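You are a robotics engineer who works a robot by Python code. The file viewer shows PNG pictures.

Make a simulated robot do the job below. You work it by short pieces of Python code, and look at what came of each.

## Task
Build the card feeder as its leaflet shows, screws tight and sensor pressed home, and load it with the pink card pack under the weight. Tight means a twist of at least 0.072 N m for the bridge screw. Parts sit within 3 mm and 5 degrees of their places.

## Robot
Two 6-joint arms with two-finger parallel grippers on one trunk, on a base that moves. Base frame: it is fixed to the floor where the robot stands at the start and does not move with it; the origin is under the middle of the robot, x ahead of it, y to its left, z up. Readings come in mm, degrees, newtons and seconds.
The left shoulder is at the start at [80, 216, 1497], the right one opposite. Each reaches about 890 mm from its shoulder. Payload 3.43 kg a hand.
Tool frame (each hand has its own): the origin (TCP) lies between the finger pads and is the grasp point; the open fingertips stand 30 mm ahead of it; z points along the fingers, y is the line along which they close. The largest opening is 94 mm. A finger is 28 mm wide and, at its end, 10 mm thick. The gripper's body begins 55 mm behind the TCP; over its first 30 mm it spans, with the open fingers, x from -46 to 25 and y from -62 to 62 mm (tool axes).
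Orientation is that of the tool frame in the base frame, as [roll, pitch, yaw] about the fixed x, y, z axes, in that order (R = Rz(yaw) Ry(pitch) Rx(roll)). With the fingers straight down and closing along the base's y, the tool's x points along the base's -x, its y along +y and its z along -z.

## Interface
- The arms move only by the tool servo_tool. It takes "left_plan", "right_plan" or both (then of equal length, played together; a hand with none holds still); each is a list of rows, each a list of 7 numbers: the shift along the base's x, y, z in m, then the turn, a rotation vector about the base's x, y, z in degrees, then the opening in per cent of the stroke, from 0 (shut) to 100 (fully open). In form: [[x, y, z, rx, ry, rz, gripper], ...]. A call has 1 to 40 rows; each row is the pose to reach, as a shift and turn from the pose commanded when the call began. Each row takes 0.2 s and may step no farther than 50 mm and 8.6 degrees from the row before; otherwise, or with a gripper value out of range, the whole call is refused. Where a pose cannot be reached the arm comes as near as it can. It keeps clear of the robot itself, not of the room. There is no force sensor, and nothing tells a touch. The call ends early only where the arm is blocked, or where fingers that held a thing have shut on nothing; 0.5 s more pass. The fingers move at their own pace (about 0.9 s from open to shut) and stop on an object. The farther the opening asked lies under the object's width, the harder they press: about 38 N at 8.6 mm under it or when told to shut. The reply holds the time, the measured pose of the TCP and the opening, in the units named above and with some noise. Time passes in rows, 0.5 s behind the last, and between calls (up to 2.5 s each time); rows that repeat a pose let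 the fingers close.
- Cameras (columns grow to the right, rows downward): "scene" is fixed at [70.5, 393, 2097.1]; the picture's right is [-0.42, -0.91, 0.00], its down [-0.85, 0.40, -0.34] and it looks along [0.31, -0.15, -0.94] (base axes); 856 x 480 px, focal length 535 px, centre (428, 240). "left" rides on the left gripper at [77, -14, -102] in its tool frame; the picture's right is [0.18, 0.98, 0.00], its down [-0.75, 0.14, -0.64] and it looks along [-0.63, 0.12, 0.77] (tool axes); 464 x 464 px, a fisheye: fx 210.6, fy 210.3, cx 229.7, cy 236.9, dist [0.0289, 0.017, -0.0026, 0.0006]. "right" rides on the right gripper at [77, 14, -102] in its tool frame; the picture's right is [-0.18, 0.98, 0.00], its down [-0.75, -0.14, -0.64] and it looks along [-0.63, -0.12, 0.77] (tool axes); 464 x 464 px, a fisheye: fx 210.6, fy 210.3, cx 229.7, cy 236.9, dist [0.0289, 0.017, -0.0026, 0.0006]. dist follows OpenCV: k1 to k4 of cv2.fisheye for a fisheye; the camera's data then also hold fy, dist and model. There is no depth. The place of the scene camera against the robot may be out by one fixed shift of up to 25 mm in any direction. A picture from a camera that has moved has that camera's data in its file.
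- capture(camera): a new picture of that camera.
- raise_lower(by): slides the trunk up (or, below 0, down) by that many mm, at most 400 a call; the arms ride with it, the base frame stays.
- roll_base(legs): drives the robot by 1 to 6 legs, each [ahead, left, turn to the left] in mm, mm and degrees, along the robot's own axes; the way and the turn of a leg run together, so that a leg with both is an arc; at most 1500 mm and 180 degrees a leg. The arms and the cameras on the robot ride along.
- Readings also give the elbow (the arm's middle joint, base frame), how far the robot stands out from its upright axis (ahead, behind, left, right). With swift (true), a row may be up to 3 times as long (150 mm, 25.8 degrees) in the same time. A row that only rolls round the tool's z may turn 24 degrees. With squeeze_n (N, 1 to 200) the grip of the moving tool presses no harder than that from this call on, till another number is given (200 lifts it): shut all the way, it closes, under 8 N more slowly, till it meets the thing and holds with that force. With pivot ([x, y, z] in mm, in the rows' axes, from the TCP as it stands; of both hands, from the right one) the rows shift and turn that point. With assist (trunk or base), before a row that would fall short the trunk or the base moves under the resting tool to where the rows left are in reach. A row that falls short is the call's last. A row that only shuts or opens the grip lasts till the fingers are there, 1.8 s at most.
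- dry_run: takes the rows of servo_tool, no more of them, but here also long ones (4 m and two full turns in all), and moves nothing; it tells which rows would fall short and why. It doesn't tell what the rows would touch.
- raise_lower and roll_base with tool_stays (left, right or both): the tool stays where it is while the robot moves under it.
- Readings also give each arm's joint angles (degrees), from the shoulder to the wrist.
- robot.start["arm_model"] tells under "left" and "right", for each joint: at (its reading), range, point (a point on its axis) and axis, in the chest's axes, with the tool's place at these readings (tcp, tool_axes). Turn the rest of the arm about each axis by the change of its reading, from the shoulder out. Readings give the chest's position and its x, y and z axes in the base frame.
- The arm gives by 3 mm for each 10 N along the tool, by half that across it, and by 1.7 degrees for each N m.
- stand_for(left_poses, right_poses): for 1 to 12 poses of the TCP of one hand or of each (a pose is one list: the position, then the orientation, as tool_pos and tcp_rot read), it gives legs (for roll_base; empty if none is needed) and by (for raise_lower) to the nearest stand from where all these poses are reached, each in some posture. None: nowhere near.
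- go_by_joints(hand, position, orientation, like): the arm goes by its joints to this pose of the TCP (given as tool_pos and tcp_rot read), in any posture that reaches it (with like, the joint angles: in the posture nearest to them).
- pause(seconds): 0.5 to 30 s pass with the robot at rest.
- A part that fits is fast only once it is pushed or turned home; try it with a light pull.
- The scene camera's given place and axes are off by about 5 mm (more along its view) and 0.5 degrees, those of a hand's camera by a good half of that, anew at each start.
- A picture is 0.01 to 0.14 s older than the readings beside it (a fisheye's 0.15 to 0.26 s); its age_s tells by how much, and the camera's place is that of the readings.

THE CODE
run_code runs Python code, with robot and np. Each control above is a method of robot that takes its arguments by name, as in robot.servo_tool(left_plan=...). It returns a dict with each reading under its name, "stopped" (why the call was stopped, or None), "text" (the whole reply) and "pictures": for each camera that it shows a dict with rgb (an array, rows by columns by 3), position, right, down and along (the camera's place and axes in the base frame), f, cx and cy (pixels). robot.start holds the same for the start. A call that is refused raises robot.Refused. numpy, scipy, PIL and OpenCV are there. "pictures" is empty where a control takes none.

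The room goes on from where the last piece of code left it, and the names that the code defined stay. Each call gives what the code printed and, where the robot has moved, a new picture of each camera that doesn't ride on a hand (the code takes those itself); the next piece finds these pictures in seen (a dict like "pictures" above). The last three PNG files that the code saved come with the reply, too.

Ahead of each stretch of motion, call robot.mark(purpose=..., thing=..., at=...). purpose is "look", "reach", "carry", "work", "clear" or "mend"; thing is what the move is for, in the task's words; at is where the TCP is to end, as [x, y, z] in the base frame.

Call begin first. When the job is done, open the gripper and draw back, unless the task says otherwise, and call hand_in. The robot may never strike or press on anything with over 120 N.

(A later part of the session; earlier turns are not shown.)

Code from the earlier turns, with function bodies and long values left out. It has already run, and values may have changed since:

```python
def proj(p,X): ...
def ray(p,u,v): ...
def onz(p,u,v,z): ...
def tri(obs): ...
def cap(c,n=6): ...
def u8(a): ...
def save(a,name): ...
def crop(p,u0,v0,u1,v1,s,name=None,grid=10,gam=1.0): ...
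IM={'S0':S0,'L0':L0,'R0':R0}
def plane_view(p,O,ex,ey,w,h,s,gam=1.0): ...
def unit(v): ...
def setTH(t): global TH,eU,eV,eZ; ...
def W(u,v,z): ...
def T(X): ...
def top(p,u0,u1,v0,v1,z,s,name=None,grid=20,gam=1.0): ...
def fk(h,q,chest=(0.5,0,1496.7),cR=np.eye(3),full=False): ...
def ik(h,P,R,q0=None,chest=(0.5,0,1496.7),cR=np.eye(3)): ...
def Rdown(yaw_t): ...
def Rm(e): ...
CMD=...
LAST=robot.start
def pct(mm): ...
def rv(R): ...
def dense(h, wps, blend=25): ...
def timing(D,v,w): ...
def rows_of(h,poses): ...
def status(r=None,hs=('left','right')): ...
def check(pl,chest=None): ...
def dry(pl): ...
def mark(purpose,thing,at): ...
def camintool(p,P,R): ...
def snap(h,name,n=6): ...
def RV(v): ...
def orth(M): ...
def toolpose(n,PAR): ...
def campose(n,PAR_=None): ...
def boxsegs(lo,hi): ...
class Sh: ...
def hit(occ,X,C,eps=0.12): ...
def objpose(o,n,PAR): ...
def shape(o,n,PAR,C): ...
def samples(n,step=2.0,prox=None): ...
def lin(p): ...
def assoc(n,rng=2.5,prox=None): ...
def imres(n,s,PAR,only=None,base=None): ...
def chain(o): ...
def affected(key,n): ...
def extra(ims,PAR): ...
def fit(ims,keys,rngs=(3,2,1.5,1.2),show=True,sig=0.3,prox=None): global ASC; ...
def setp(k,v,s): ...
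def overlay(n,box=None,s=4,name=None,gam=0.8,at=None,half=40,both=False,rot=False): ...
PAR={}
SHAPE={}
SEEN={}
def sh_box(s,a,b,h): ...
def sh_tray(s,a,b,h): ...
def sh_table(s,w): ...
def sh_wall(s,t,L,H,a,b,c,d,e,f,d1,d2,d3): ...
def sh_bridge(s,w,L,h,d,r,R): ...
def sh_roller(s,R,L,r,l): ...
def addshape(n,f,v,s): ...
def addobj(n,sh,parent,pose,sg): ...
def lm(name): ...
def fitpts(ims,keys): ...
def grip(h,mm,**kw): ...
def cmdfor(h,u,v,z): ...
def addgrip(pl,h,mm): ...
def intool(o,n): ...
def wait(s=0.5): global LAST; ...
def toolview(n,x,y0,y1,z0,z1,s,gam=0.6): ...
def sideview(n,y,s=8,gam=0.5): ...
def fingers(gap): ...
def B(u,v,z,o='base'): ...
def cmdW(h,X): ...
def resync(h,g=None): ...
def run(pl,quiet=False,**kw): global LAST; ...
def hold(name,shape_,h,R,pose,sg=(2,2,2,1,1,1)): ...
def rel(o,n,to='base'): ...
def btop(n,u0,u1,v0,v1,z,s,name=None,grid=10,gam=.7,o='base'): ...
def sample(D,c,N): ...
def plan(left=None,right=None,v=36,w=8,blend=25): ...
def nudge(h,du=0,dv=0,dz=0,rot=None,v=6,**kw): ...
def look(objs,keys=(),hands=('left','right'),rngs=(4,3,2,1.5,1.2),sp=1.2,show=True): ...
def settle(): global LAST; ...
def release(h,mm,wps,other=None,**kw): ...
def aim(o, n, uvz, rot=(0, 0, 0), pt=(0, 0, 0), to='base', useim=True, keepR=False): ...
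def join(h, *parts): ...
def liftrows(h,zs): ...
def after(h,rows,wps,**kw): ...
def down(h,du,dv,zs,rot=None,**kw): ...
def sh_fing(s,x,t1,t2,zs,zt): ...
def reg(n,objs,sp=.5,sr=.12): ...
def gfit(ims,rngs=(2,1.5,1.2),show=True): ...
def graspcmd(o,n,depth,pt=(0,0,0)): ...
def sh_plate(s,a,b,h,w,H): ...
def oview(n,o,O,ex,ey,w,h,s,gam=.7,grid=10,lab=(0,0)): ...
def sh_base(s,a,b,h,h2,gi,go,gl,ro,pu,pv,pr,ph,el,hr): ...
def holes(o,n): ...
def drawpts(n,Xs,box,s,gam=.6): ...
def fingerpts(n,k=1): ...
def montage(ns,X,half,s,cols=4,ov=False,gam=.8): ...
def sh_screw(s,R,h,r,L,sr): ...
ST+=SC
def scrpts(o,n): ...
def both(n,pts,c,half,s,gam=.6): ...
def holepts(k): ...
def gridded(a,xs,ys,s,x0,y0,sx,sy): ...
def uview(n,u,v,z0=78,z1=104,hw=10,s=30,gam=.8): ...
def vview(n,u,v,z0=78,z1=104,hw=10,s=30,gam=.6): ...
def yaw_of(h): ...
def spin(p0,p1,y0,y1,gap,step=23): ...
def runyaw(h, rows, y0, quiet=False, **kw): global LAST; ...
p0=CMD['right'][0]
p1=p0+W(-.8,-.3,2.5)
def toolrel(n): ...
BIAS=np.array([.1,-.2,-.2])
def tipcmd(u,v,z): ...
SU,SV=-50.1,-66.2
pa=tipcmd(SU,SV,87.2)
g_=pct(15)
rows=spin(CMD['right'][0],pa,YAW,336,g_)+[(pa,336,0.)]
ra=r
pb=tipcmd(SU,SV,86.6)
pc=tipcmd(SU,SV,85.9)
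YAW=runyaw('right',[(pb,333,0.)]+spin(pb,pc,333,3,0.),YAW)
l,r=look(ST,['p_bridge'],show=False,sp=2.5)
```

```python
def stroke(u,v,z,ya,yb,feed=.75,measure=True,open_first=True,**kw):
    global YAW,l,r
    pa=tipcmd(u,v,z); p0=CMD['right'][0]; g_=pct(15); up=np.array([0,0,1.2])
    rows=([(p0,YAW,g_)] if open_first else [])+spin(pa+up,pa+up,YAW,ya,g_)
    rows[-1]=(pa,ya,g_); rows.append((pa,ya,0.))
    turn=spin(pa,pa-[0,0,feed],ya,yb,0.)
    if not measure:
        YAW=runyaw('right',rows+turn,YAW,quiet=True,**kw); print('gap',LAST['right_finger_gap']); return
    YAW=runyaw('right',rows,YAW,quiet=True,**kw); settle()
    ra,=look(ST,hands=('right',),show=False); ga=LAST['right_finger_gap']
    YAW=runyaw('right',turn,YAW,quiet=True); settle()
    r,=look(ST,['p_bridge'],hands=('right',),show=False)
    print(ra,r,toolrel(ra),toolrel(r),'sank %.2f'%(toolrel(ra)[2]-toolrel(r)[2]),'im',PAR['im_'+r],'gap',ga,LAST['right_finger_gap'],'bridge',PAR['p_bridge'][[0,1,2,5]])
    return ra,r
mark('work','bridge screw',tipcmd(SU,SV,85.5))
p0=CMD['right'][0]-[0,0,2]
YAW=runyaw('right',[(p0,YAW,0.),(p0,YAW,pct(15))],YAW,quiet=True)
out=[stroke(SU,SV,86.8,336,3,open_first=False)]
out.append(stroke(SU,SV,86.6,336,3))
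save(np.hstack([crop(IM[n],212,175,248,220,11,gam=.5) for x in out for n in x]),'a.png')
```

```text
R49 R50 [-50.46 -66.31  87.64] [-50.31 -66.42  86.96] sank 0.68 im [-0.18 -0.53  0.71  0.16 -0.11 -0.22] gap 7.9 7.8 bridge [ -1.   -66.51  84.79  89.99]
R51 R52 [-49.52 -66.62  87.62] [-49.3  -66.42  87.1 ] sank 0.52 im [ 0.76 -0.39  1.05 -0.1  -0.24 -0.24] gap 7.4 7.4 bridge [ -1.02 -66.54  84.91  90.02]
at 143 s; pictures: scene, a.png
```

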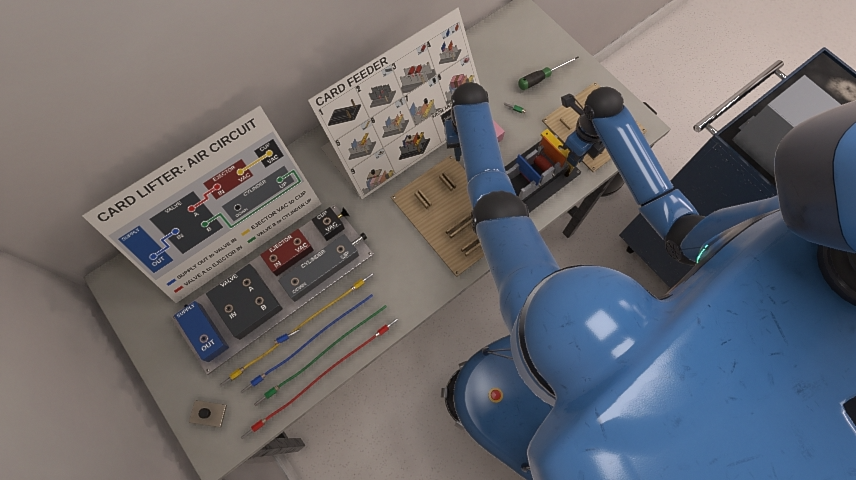

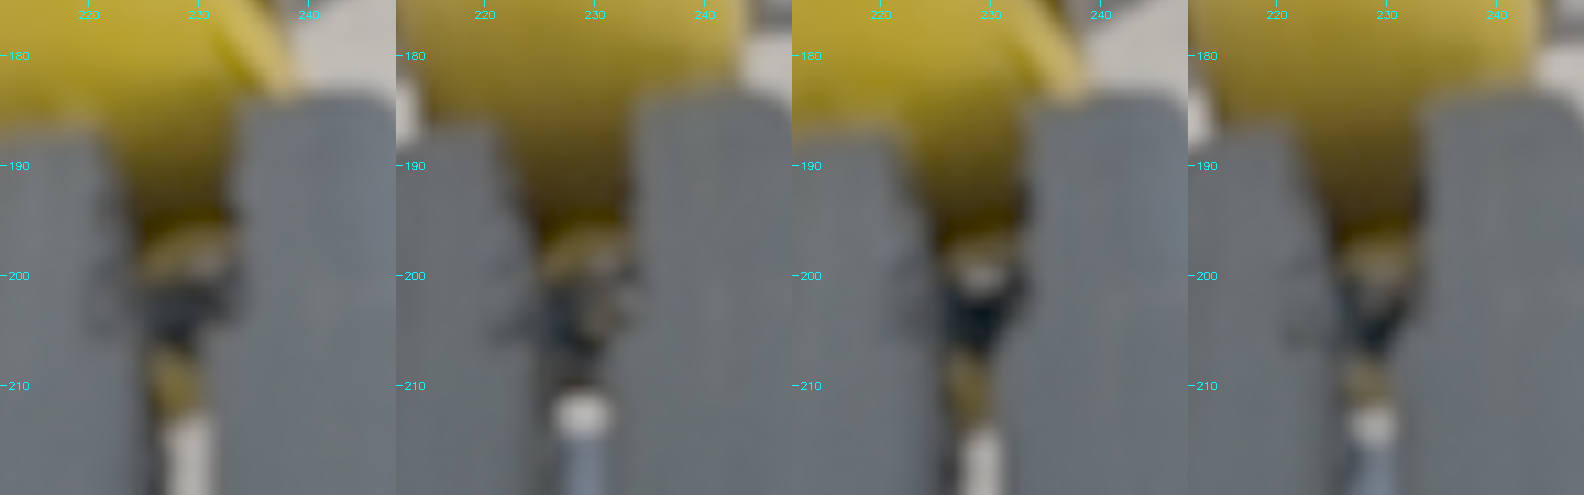

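```python
def sh_bridge(s,w,L,h,d,r,R):
    s.box([-w/2,-L/2,-h],[w/2,L/2,0]); s.circ([0,0,0],R)
    for k in(1,-1): s.circ([0,k*d,0],r,use=(k not in FILLED))
SHAPE['bridge']=sh_bridge; FILLED=[1]
l,r=look(ST,['p_bridge'],show=True)
setp('p_bridge',[-.8,-66.5,84,0,0,90],[1,1,.5,.1,.1,1])
GI2=['L1','R1','L14','R14','R16','R21','R22','R23','L27','R27','L28','L29','R29','R30','L44','R44','R45','R46','R48',l,r]
gfit(GI2,show=2)
for n in ['R44','R45','R46','R48',r]: print(n,toolrel(n),PAR['im_'+n])
overlay(r,(100,0,360,230),5,'b.png',gam=.7);
```

```text
{'L53': (825, 0.21), 'R53': (980, 0.18)}
im_L53 [ 1.01 -0.47  0.3   0.02  0.23 -0.04] +- [0.08 0.09 0.09 0.03 0.04 0.02]
im_R53 [ 0.78 -0.38  1.04 -0.11 -0.24 -0.24] +- [0.07 0.05 0.07 0.02 0.04 0.03]
p_bridge [ -0.82 -66.54  84.14  -0.07   0.2   90.1 ] +- [0.07 0.07 0.25 0.18 0.26 0.09]
{'L1': (1318, 0.14), 'R1': (721, 0.16), 'L14': (717, 0.23), 'R14': (729, 0.17), 'R16': (885, 0.18), 'R21': (901, 0.17), 'R22': (1074, 0.16), 'R23': (824, 0.16), 'L27': (1237, 0.15), 'R27': (757, 0.16), 'L28': (1254, 0.15), 'L29': (701, 0.18), 'R29': (788, 0.12), 'R30': (588, 0.15), 'L44': (824, 0.13), 'R44': (599, 0.17), 'R45': (538, 0.15), 'R46': (704, 0.15), 'R48': (979, 0.1), 'L53': (819, 0.13), 'R53': (970, 0.11)}
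m_left [-0.62  0.89  2.3   0.18 -0.03  0.15 -0.14 -0.83 -0.19] +- [0.18 0.09 0.33 0.08 0.09 0.05 0.07 0.34 0.26]
m_right [ 0.81 -0.59 -2.44 -0.26  0.16 -0.1   0.11  0.53  0.25] +- [0.17 0.08 0.3  0.06 0.07 0.04 0.05 0.27 0.2 ]
off_left [ 1.06 -0.18  0.1   0.08  0.14 -0.11] +- [0.5  0.51 0.51 0.06 0.06 0.06]
off_right [ 0.09 -0.61 -0.92  0.08  0.03 -0.07] +- [0.38 0.38 0.38 0.05 0.05 0.05]
p_tab [  0.     0.   850.68   0.     0.     0.  ] +- [0.   0.   0.36 0.   0.   0.  ]
p_base [ 481.75 -231.87    0.      0.      0.      0.27] +- [0.2  0.19 0.   0.   0.   0.05]
p_blk1 [-64.64 -59.93   4.9    0.     0.     0.  ] +- [0.19 0.24 0.22 0.   0.   0.  ]
p_blk2 [-19.79 -60.21   4.57   0.     0.     0.  ] +- [0.16 0.23 0.23 0.   0.   0.  ]
p_blue [  0.84  40.97 109.32   0.27  -0.04   0.05] +- [0.07 0.08 0.15 0.08 0.08 0.07]
p_blue0 [605.57 -40.95  57.74   0.26  -0.03   0.46] +- [0.45 0.41 0.45 0.35 0.19 0.22]
p_blueh [-0.3  0.  -8.   0.   0.   0. ] +- [0.5  0.15 0.5  0.3  0.2  0.15]
p_brh [ -0.   -56.47 -17.93   0.15  -0.     0.01] +- [0.08 0.21 0.22 0.28 0.2  0.14]
p_bridge [ -0.78 -66.35  84.28  -0.06   0.05  90.  ] +- [0.06 0.09 0.14 0.09 0.08 0.05]
p_bridge0 [ 547.66 -431.98   22.82   -0.15    0.17    0.21] +- [0.24 0.25 0.14 0.09 0.17 0.09]
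p_fing_left [0. 0. 0. 0. 0. 0.] +- [0. 0. 0. 0. 0. 0.]
p_fing_right [0. 0. 0. 0. 0. 0.] +- [0. 0. 0. 0. 0. 0.]
p_lt [530.6   -1.35   0.     0.     0.     0.29] +- [0.34 0.4  0.   0.   0.   0.06]
p_orange [  1.01 -41.22 109.32  -0.02  -0.09   0.06] +- [0.09 0.09 0.18 0.09 0.1  0.06]
p_orange0 [604.99  39.64  57.61   0.42  -0.03   0.27] +- [2.3  0.79 1.34 0.71 0.2  0.26]
p_orangeh [ 0.12 -0.01 -7.53 -0.13 -0.09 -0.  ] +- [0.21 0.08 0.4  0.11 0.17 0.11]
p_rol1_0 [ 442.16 -402.19   19.24    0.      0.02    0.15] +- [0.24 0.23 0.24 0.   0.19 0.22]
p_rol2_0 [ 442.61 -462.15   19.11    0.     -0.01   -0.14] +- [0.27 0.26 0.28 0.   0.19 0.18]
p_rolL [ 0.23 22.73 41.11  0.    0.02 -0.01] +- [0.1  0.07 0.12 0.   0.22 0.23]
p_rolR [  0.3  -23.31  41.43   0.    -0.1   -0.07] +- [0.09 0.11 0.18 0.   0.22 0.24]
p_rolh2 [ -0.09   0.01 -24.54   0.     0.     0.01] +- [0.21 0.07 0.29 0.   0.19 0.13]
p_rt [ 497.79 -462.06    0.      0.      0.      0.27] +- [0.24 0.27 0.   0.   0.   0.06]
p_sc1_0 [ 0.  0. 20.  0.  0.  0.] +- [0.5 0.5 1.5 1.  1.  0. ]
p_sc2_0 [ 0.02 -0.02 20.13 -0.   -0.    0.  ] +- [0.49 0.49 1.36 1.   1.   0.  ]
p_wf [30.43  0.   79.26  0.   -0.17  0.05] +- [0.04 0.05 0.12 0.03 0.08 0.02]
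p_wf0 [490.42  -1.58  73.45   0.04  -0.14   0.31] +- [0.35 0.44 0.62 0.19 0.22 0.08]
p_wn [-29.89   0.04  79.32  -0.04  -0.09   0.03] +- [0.05 0.05 0.12 0.03 0.08 0.02]
p_wn0 [430.44  -1.82  73.17   0.05  -0.19   0.23] +- [0.39 0.42 0.67 0.18 0.42 0.12]
p_wnh [ 0.17  1.19 -7.1  -0.16  0.15 -0.05] +- [0.08 0.16 0.37 0.2  0.19 0.08]
s_base [135.63 203.71  10.62  21.43  25.03  34.73  83.47  39.29  50.11 -66.08   6.88  73.66  91.16   2.45] +- [0.15 0.22 0.12 0.17 0.09 0.06 0.12 0.08 0.06 0.09 0.03 0.13 0.11 0.04]
s_blk [17.72 16.79 11.47] +- [0.17 0.27 0.17]
s_blue [79.51  3.86 43.8 ] +- [0.5  0.17 0.05]
s_blueT [79.42  3.85 43.53 48.14 52.71] +- [0.11 0.05 0.14 0.93 0.11]
s_bridge [ 22.19 119.92   9.16  50.17   2.67   6.19] +- [0.05 0.15 0.09 0.09 0.05 0.04]
s_fing [13.91 10.41 14.69  0.   29.32] +- [0.16 0.05 0.04 0.   0.29]
s_lt [269.92 200.28   4.77] +- [0.38 0.36 0.14]
s_orange [80.5   3.97 43.86] +- [4.48 0.21 1.23]
s_orangeT [79.43  3.92 43.59 49.57 52.91] +- [0.15 0.03 0.19 0.84 0.25]
s_roller [13.96 47.58  3.   80.01] +- [0.04 0.12 0.   0.16]
s_rt [199.42 199.68   4.82] +- [0.23 0.28 0.11]
s_screw [ 4.   3.1  2.  16.   2. ] +- [0.1  0.2  0.05 0.5  0.3 ]
s_wall [ 8.03 84.91 70.   17.12 28.9  37.66 44.81 53.31 78.74 42.56 12.84  5.04] +- [0.02 0.09 0.   0.04 0.04 0.06 0.07 0.08 0.09 0.35 0.2  0.03]
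R44 [-49.28 -65.96  86.76] [ 0.27 -0.17  0.54  0.21  0.09 -0.03]
R45 [-50.91 -66.02  88.76] [-0.6   0.08  0.04  0.13  0.1   0.02]
R46 [-50.28 -66.31  87.18] [ 0.11 -0.06 -0.35  0.03  0.35  0.03]
R48 [-50.19 -66.25  86.35] [ 0.02 -0.08 -2.47  0.16 -0.04 -0.31]
R53 [-49.27 -66.2   87.34] [ 0.84  0.12  1.17 -0.13 -0.22 -0.22]
at 143 s; pictures: b.png
```

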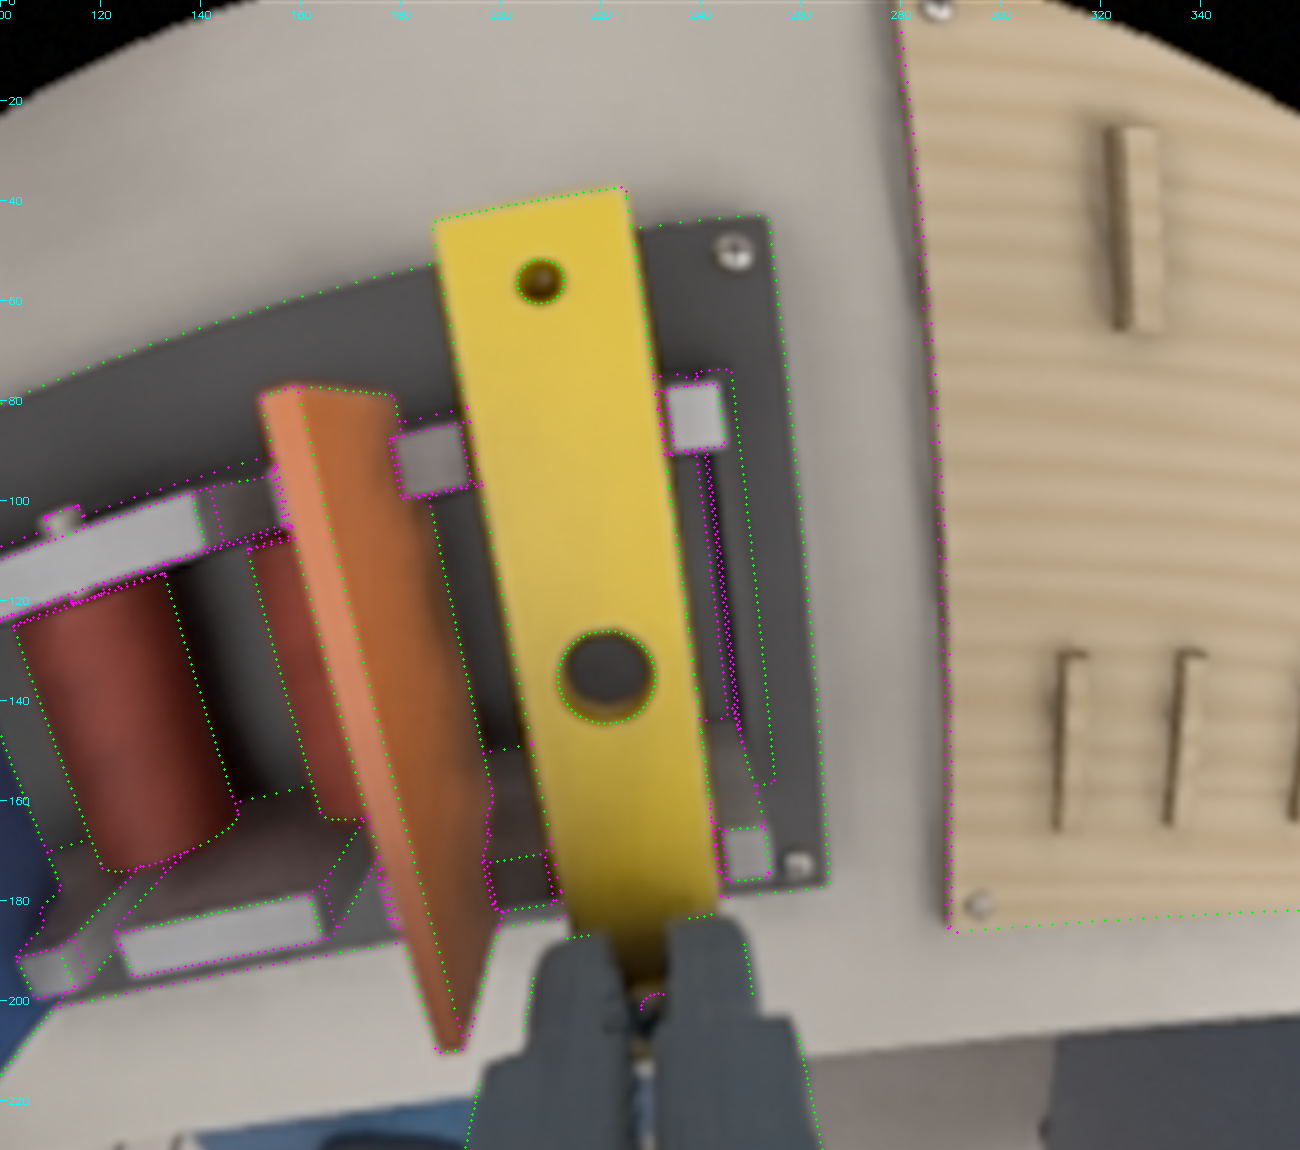

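```python
mark('clear','bridge screw',CMD['right'][0]+[0,0,20])
p0=CMD['right'][0]; g_=pct(16)
g2=cmdW('right',B(0,0,0,'sc2_0'))+[0,0,24.5]
pm=W(445,-410,940)
YAW=runyaw('right',[(p0,YAW,g_)],YAW,quiet=True)
mark('reach','second bridge screw',g2)
ps=plan(right=[(p0+[0,0,14],None),(p0+W(0,-70,14),None),(pm,None)],v=16,blend=12)['right']; N=len(ps)
t=np.clip((np.arange(N)+1-1)/(N-2),0,1); t=0.65*t+0.35*(3*t*t-2*t**3)
rows=[(p,YAW+(180-YAW)*x,pct(20) if i>4 else g_) for i,((p,_,_),x) in enumerate(zip(ps,t))]; print(N,np.diff([x[1] for x in rows]).max())
YAW=runyaw('right',rows,YAW); settle()
l,r=look(ST,show=False)
setp('s_screw',[4.25,5,2.2,14,2.1],[.2,1,.2,1,.3]); addobj('sc1','screw','base',[-50.1,-66.1,90.4,0,0,0],[.15,.15,2,0,0,0])
def sideof(n,u,v,z0=78,z1=98,hw=9,s=40,gam=.8):
    P,R=objpose('base',n,PAR); q=campose(n); c=P+R@np.array([u,v,0]); d=c-q['position']; d[2]=0; d=unit(d); ex=np.cross(d,[0,0,1])
    el=np.degrees(np.arctan2(q['position'][2]-c[2]-88,np.linalg.norm((c-q['position'])[:2]))); print('elevation',round(el,1))
    a=plane_view(q,c+[0,0,z1]-hw*ex,ex,[0,0,-1],2*hw,z1-z0,s,gam)
    return gridded(a,range(-8,9,2),range(z0,z1,2),s,-hw,z1,1,-1)
SEEN[r].append('sc1')
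save(np.hstack([sideof(r,-50.1,-66.1),overlay(r,at=B(-50,-66,88),half=20,s=20)]),'a.png')
```

```text
12 20.673600000000008
Traceback (most recent call last):
  File "code69", line 10, in <module>
    YAW=runyaw('right',rows,YAW); settle()
  File "code64", line 11, in runyaw
    r=robot.servo_tool(**{h+'_plan':pl_},**kw); LAST=r
Refused: row 2 steps farther than a row can; nothing moved
at 144 s; pictures: scene
```

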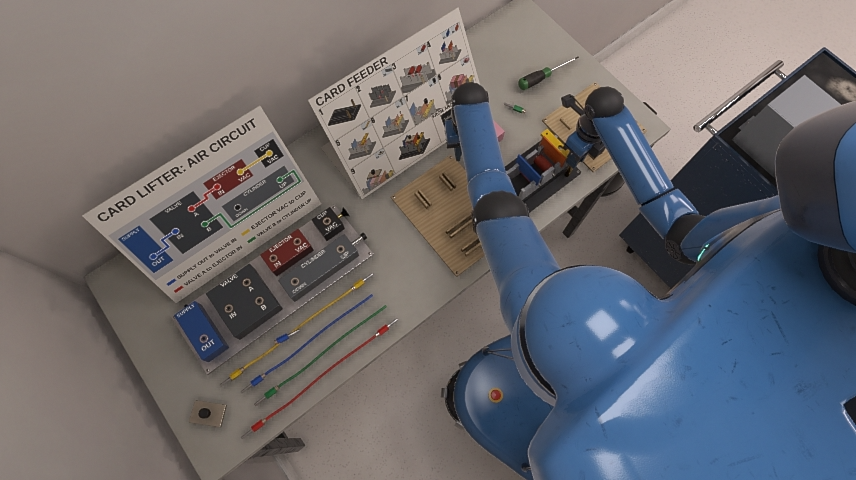

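```python
pl=plan(right=[(p0+[0,0,14],Rdown(15),16),(p0+W(0,-70,14),Rdown(100),20),(pm,Rdown(180),20)],w=8.4,blend=12); check(pl)
run(pl); YAW=180.; settle()
l,r=look(ST,show=False)
setp('s_screw',[4.25,5,2.2,14,2.1],[.2,1,.2,1,.3]); addobj('sc1','screw','base',[-50.1,-66.1,90.4,0,0,0],[.15,.15,2,0,0,0])
def sideof(n,u,v,z0=78,z1=98,hw=9,s=40,gam=.8):
    P,R=objpose('base',n,PAR); q=campose(n); c=P+R@np.array([u,v,0]); d=c-q['position']; d[2]=0; d=unit(d); ex=np.cross(d,[0,0,1])
    el=np.degrees(np.arctan2(q['position'][2]-c[2]-88,np.linalg.norm((c-q['position'])[:2]))); print('elevation',round(el,1))
    a=plane_view(q,c+[0,0,z1]-hw*ex,ex,[0,0,-1],2*hw,z1-z0,s,gam)
    return gridded(a,range(-8,9,2),range(z0,z1,2),s,-hw,z1,1,-1)
SEEN[r].append('sc1')
save(np.hstack([sideof(r,-50.1,-66.1),overlay(r,at=B(-50,-66,88),half=20,s=20)]),'a.png')
```

```text
right 25 rows; worst 0.0 qmin [  -3.    8.    0.   79.    0. -104.  -24.] qmax [ 11.  16.   0.  96.   0. -95. 164.]
right uvz [ 443.9  -411.46  938.6 ] err [-1.1  -1.46 -1.4 ] rot err [-0.1 -0.   0.4] gap 19.4 q [11.2, 15.5, 0.0, 78.9, 0.0, -94.3, -24.3]
t 149.0 chest [-0.2, 0.5, 1495.3] stopped None
elevation 41.2
at 149 s; pictures: scene, a.png
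```

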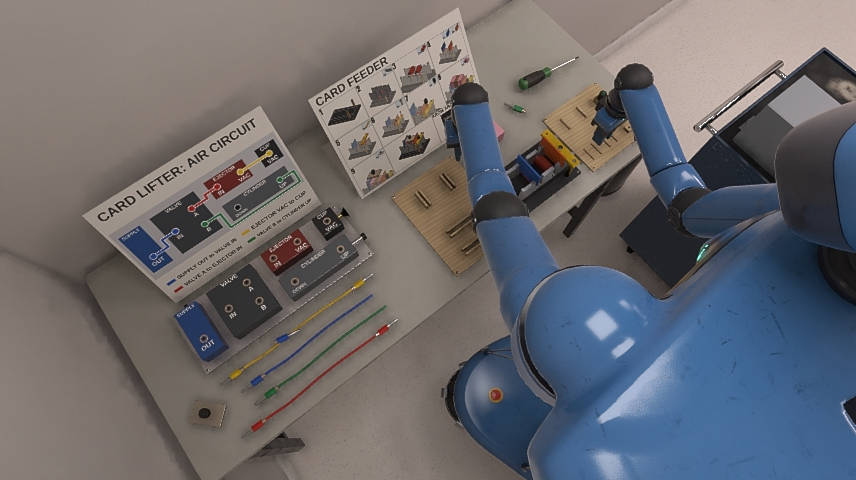

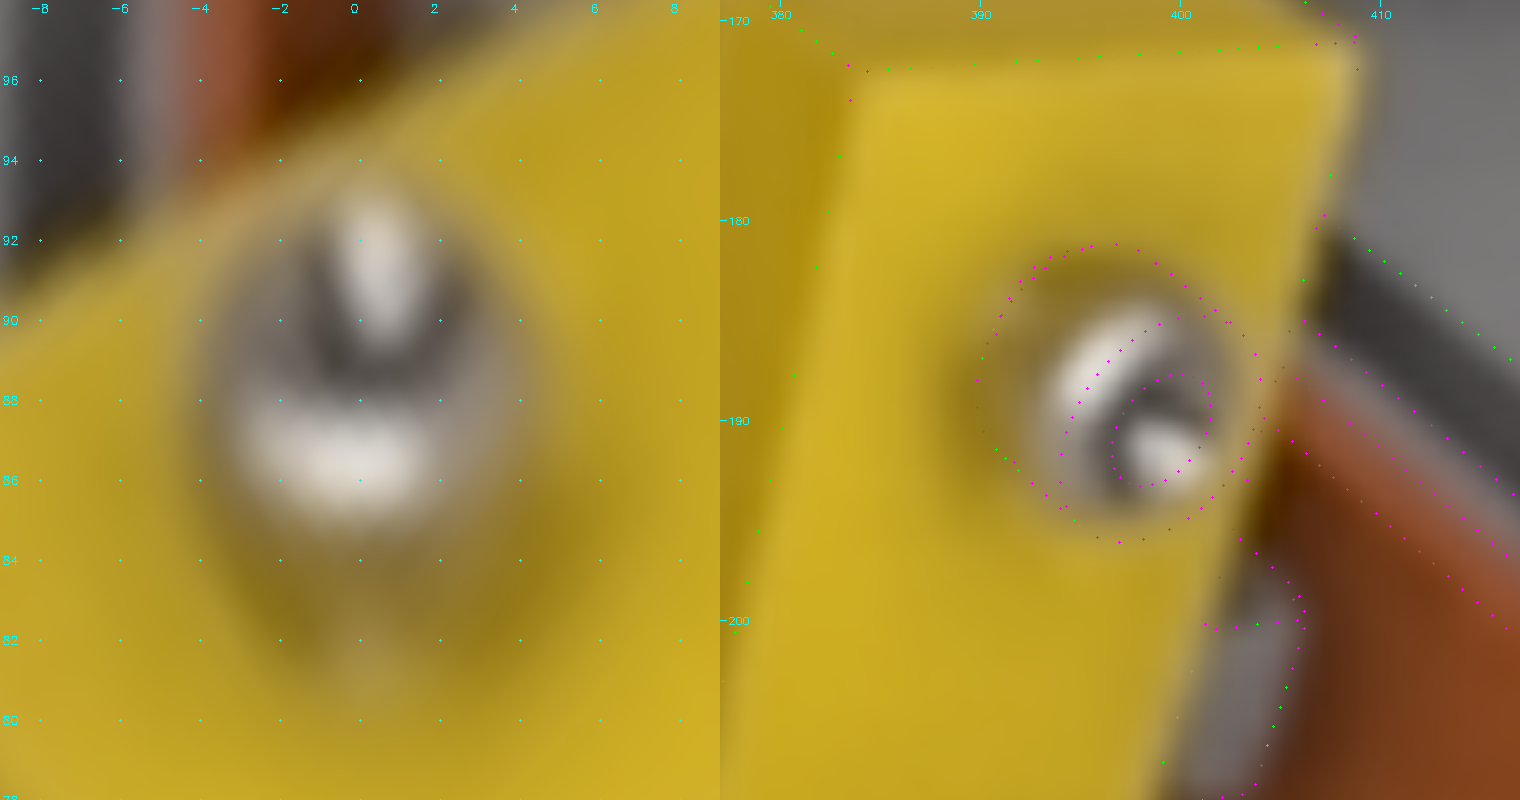

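```python
setp('s_screw',[4.1,3.2,2,16,2.1],[.2,.5,.2,1,.3]); ST.append('sc1')
g2=cmdW('right',B(0,0,0,'sc2_0'))+[0,0,24.5]
pl=plan(right=[(g2+[0,0,35],Rdown(222)),(g2+[0,0,12],Rdown(225))],left=[(W(608,-108,950),Rdown(134))],v=30,blend=15); check(pl)
run(pl); YAW=225.; settle()
l,r=look(ST,show=False); print(intool('sc2_0',r)[0],PAR['im_'+r])
overlay(r,(170,140,300,280),6,'b.png',both=True);
```

```text
left 9 rows; worst 0.0 qmin [-19.  40.   0.  40.   0. -81. -14.] qmax [-18.  40.   0.  41.   0. -81.  -2.]
right 9 rows; worst 0.0 qmin [ 12.  17.   0.  46.  -0. -94. -78.] qmax [ 21.  34.   0.  78.  -0. -79. -27.]
left uvz [ 609.07 -108.86  949.7 ] err [ 1.07 -0.86 -0.3 ] rot err [0.07 0.21 0.4 ] gap 19.9 q [-19.2, 40.5, 0.0, 39.9, 0.1, -80.5, -13.7]
right uvz [ 476.83 -521.9   911.5 ] err [-1.39 -0.11 -1.31] rot err [-0. -0.  0.] gap 19.4 q [20.7, 33.6, 0.0, 45.3, 0.0, -78.9, -78.4]
t 151.6 chest [0.2, 0.1, 1495.7] stopped None
[-0.23  0.09 37.32] [-0.08 -0.22  0.82  0.07  0.05 -0.05]
at 152 s; pictures: scene, b.png
```

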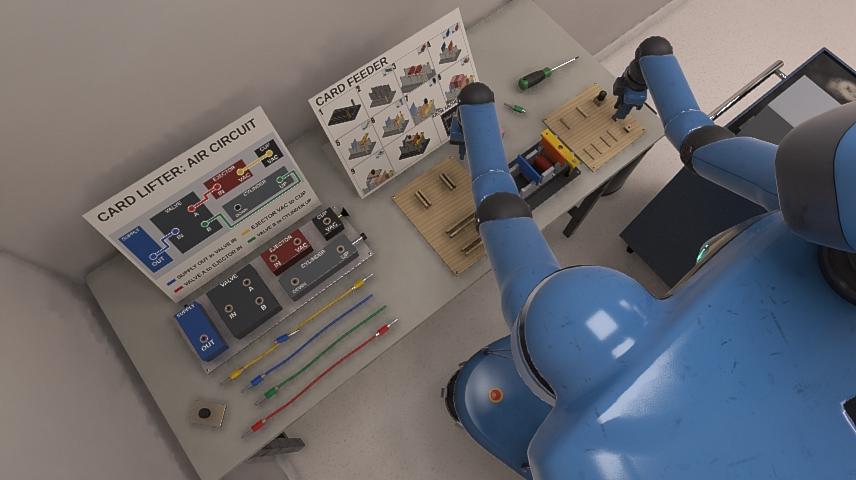

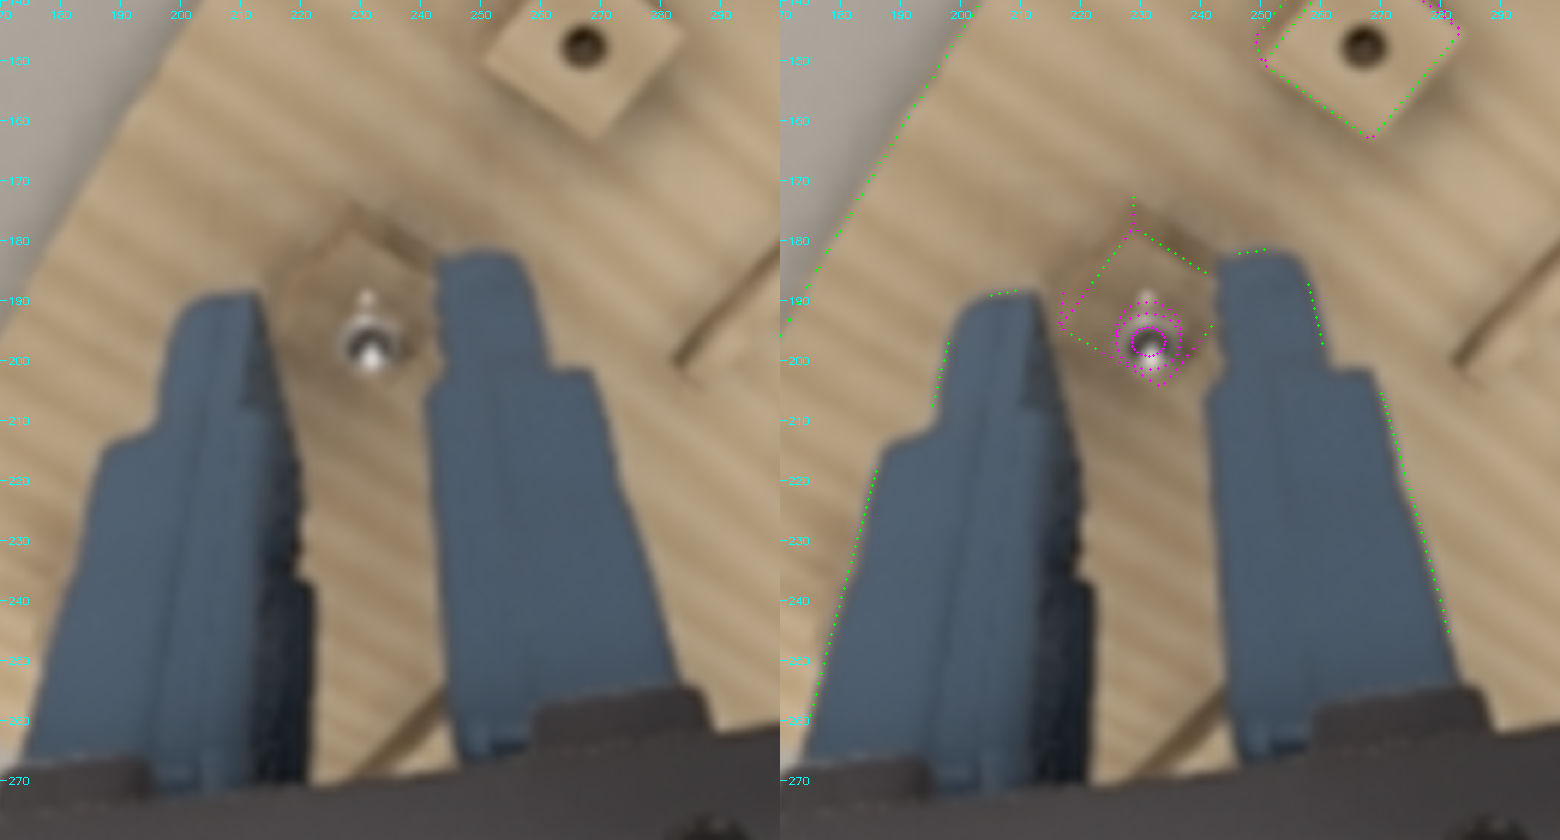

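```python
p0,Rr,g_=CMD['right']
rows=[(p0+W(.1,.2,-z),Rr,g_) for z in(2,7.5,11.5,12.6,12.7)]
run(addgrip({'right':rows},'right',0),squeeze_n=25); settle()
ST.remove('sc2_0')
l,r=look(ST,show=False); x=intool('sc2_0',r)[0]; print(x,LAST['right_finger_gap']); rg=r
assert 7<LAST['right_finger_gap']<8.8
hold('sch2','screw','right',Rdown(180),[-x[0]-.3,0,-x[2],0,0,0],(.3,.1,.6,1,3,0))
R_=Rdown(336); P_=cmdW('right',B(49.5,-66.3,88.5))+[0,0,x[2]+19.4]-R_@np.array([x[0]+.3,0,0])
mark('carry','second bridge screw',P_-[0,0,14])
p0=CMD['right'][0]
pl=after('right',liftrows('right',[2,7,14,24]),[(np.r_[p0[:2],P_[2]+14]+W(0,35,0),Rdown(250)),(P_+W(0,-8,14),Rdown(334)),(P_,R_)],v=32,w=8.3,blend=35); check(pl)
run(pl); YAW=336.; settle()
l,r=look(ST,['p_bridge'],show=False); print(rel('sch2',r),PAR['p_bridge'],PAR['im_'+r])
save(np.hstack([uview(l,50,-66.3),sideof(r,49.4,-66.35,78,104,s=30,gam=.6)]),'a.png')
save(both(r,scrpts('sch2',r)+holepts(-1),B(50,-66,90),24,16),'b.png')
```

```text
right uvz [ 478.71 -522.63  899.  ] err [ 0.4  -1.05 -1.11] rot err [0.07 0.07 0.  ] gap 7.8 q [20.7, 35.0, 0.0, 40.4, 0.0, -75.4, -78.4]
t 154.1 chest [0.2, 0.2, 1495.7] stopped None
[-0.45  0.18 24.58] 7.8
right 21 rows; worst 0.0 qmin [  -5.   24.    0.   42.   -0. -101. -164.] qmax [ 21.  34.   0.  76.   0. -76. -78.]
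right uvz [ 531.97 -298.15  984.2 ] err [ 0.36 -0.75  0.12] rot err [0.13 0.05 0.1 ] gap 7.8 q [-4.7, 24.9, 0.0, 72.9, 0.1, -97.8, -164.1]
t 159.1 chest [0.4, 0.2, 1495.7] stopped None
[ 48.55 -66.54 108.19   0.08  -0.18 155.78] [ -0.6  -66.55  84.05   0.01   0.    90.1 ] [-0.94 -0.31  0.29  0.08  0.1  -0.02]
elevation 62.1
at 160 s; pictures: scene, a.png, b.png
```

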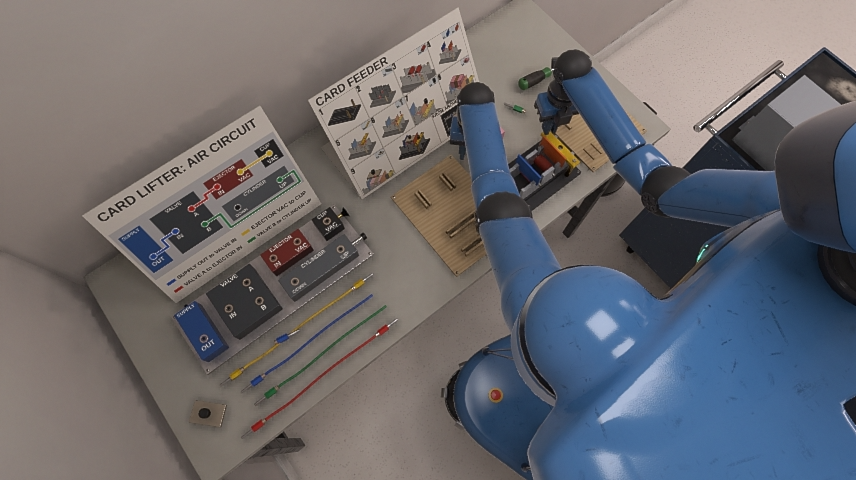

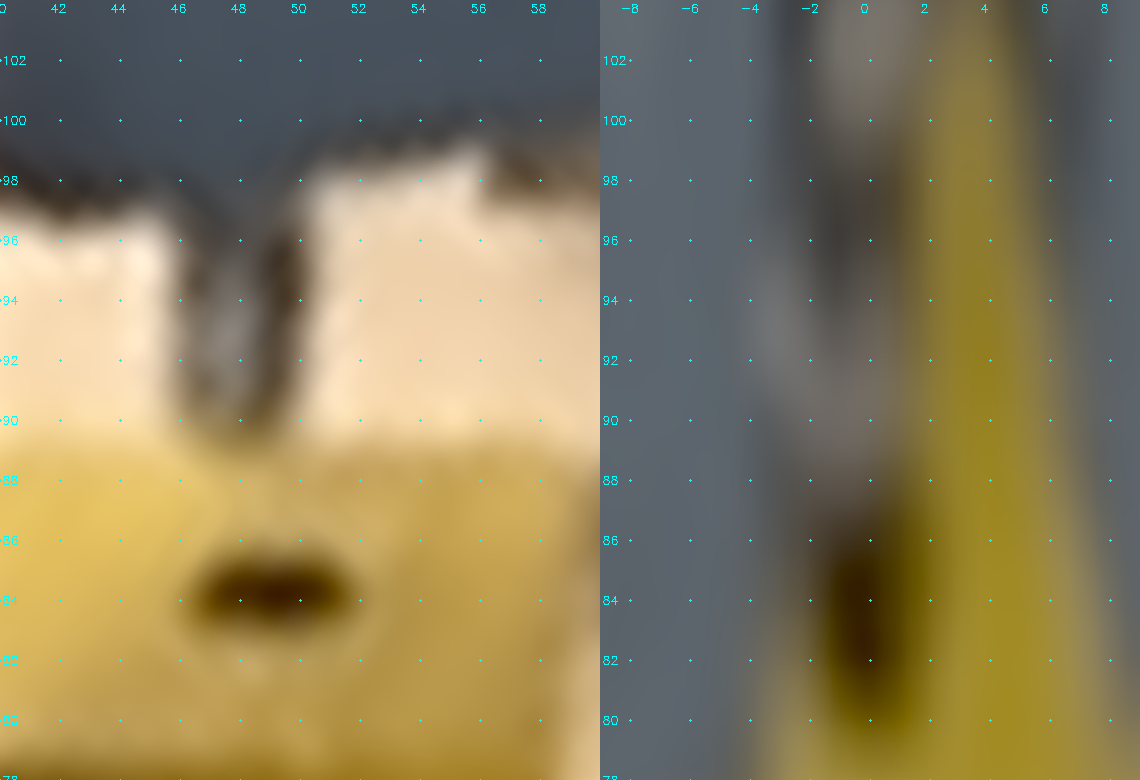

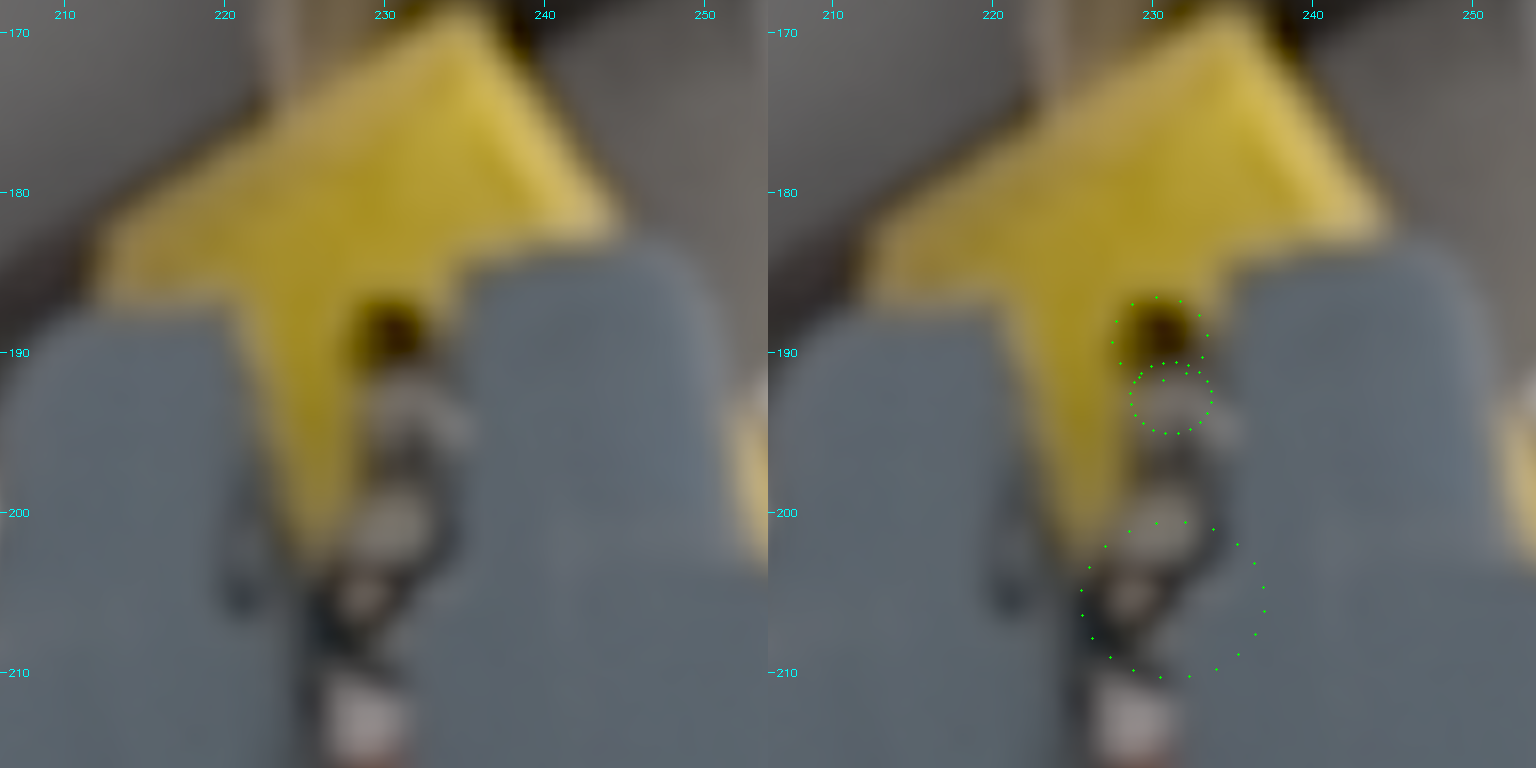

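```python
down('right',1.2,.4,[1,3.3,4]); settle()
l,r=look(ST,['p_bridge'],show=False); print(rel('sch2',r),PAR['p_bridge'],PAR['im_'+r])
save(np.hstack([uview(l,50,-66.3),sideof(r,49.4,-66.35,78,104,s=30,gam=.6)]),'a.png')
```

```text
right uvz [ 532.4  -298.96  979.8 ] err [-0.41 -1.97 -0.28] rot err [ 0.13  0.05 -0.  ] gap 7.8 q [-4.7, 25.1, 0.0, 71.6, 0.1, -96.7, -164.0]
t 160.7 chest [0.2, 0.3, 1495.7] stopped None
[ 50.47 -66.72 103.82   0.09  -0.21 155.78] [ -0.54 -66.57  84.02   0.01   0.    90.25] [-0.21 -0.89 -0.08  0.11  0.1  -0.03]
elevation 60.8
at 161 s; pictures: scene, a.png
```

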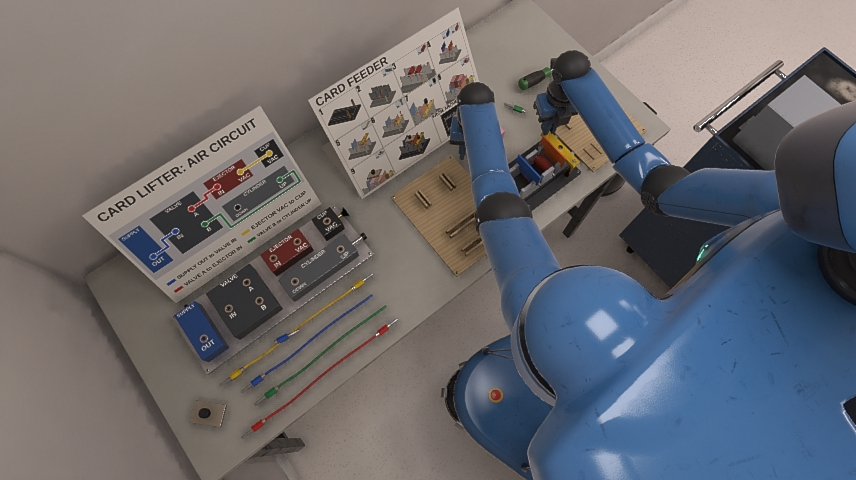

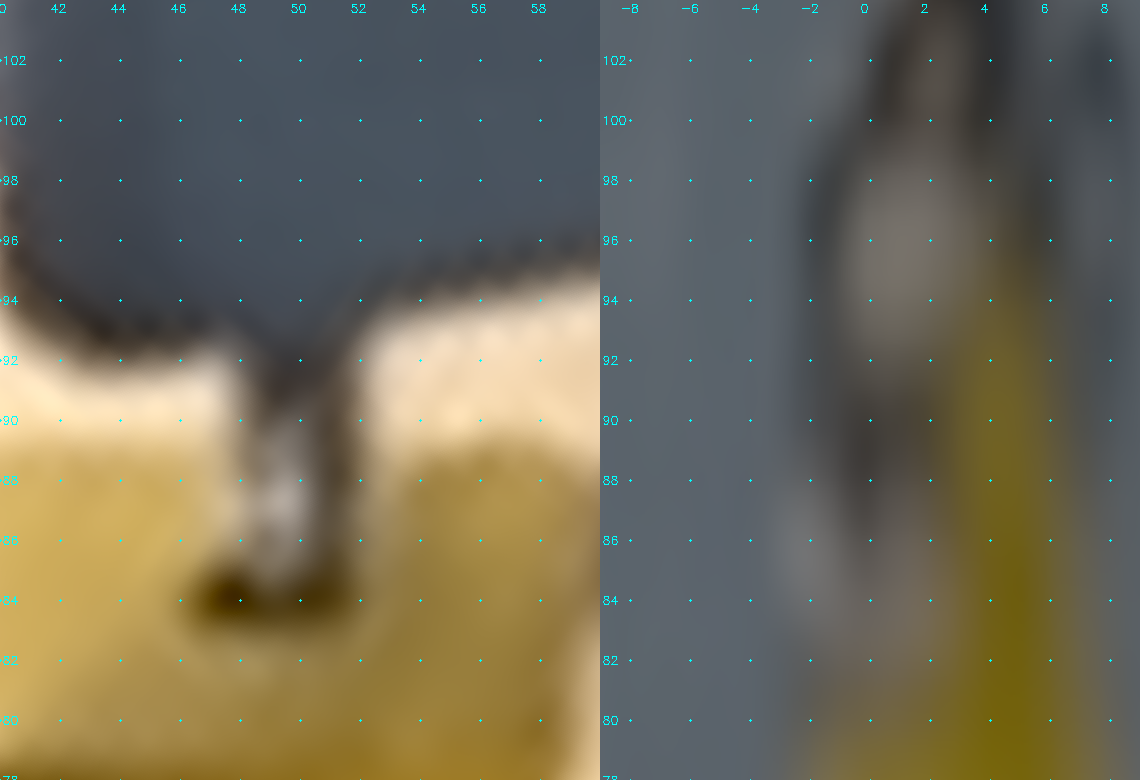

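```python
down('right',-.3,.3,[0,.9,2.2,3.4,3.6]); settle()
l,r=look(ST,['p_bridge'],show=False); print(rel('sch2',r),PAR['p_bridge'],PAR['im_'+r])
save(np.hstack([uview(l,50,-66.3),sideof(r,49.4,-66.35,78,104,s=30,gam=.6)]),'a.png')
```

```text
right uvz [ 533.   -299.92  976.6 ] err [ 0.5  -3.22  0.12] rot err [ 0.13  0.05 -0.  ] gap 7.8 q [-4.6, 25.1, 0.0, 71.1, 0.1, -96.2, -164.1]
t 162.2 chest [0.4, 0.2, 1495.7] stopped None
[ 50.04 -67.23 100.69   0.15  -0.18 155.79] [ -0.76 -66.46  84.14   0.    -0.01  89.95] [-0.32 -1.69  0.39  0.09  0.14 -0.01]
elevation 60.3
at 163 s; pictures: scene, a.png
```

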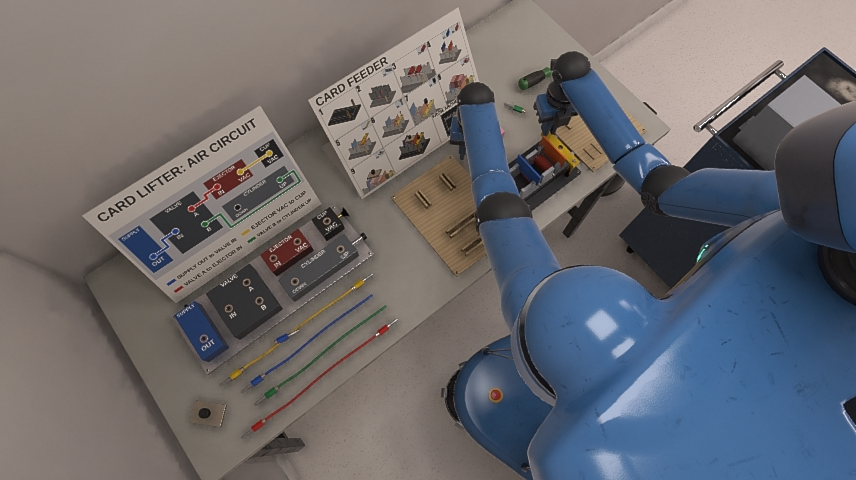

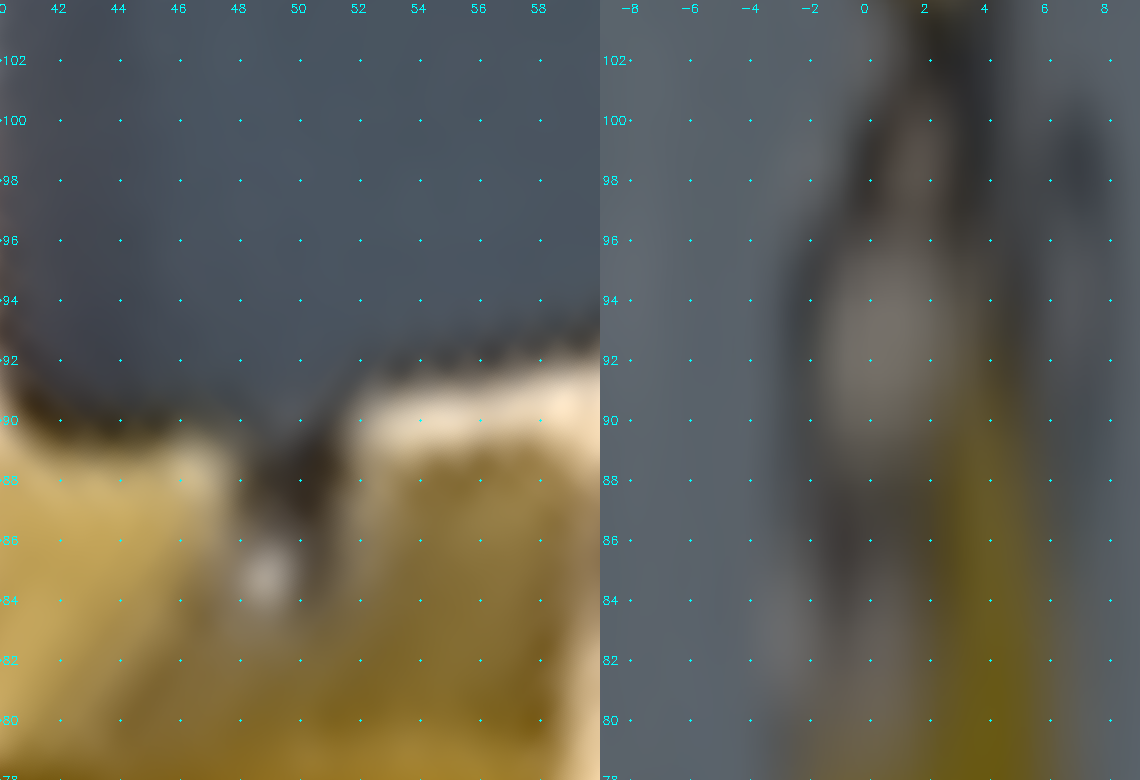

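```python
FILLED=[1,-1]
down('right',.5,.6,[.5,2.5,5,6.1,6.3]); settle()
l,r=look(ST,['p_bridge'],show=False); print(rel('sch2',r),toolrel(r),PAR['p_bridge'],PAR['im_'+r])
save(np.hstack([crop(IM[n],212,178,250,216,14,gam=.5) for n in ['R58','R59',r]]),'a.png')
```

```text
right uvz [ 533.71 -297.72  969.3 ] err [ 0.7  -1.62 -0.88] rot err [ 0.13  0.05 -0.  ] gap 7.8 q [-4.8, 25.1, 0.0, 70.0, 0.1, -95.1, -163.9]
t 164.1 chest [0.4, 0.2, 1495.6] stopped None
[ 50.12 -65.71  94.18   0.17  -0.19 155.78] [ 50.25 -65.76  89.26] [ -0.99 -66.53  84.01   0.    -0.01  89.84] [-0.74 -0.77  0.18  0.1   0.16 -0.03]
at 165 s; pictures: scene, a.png
```

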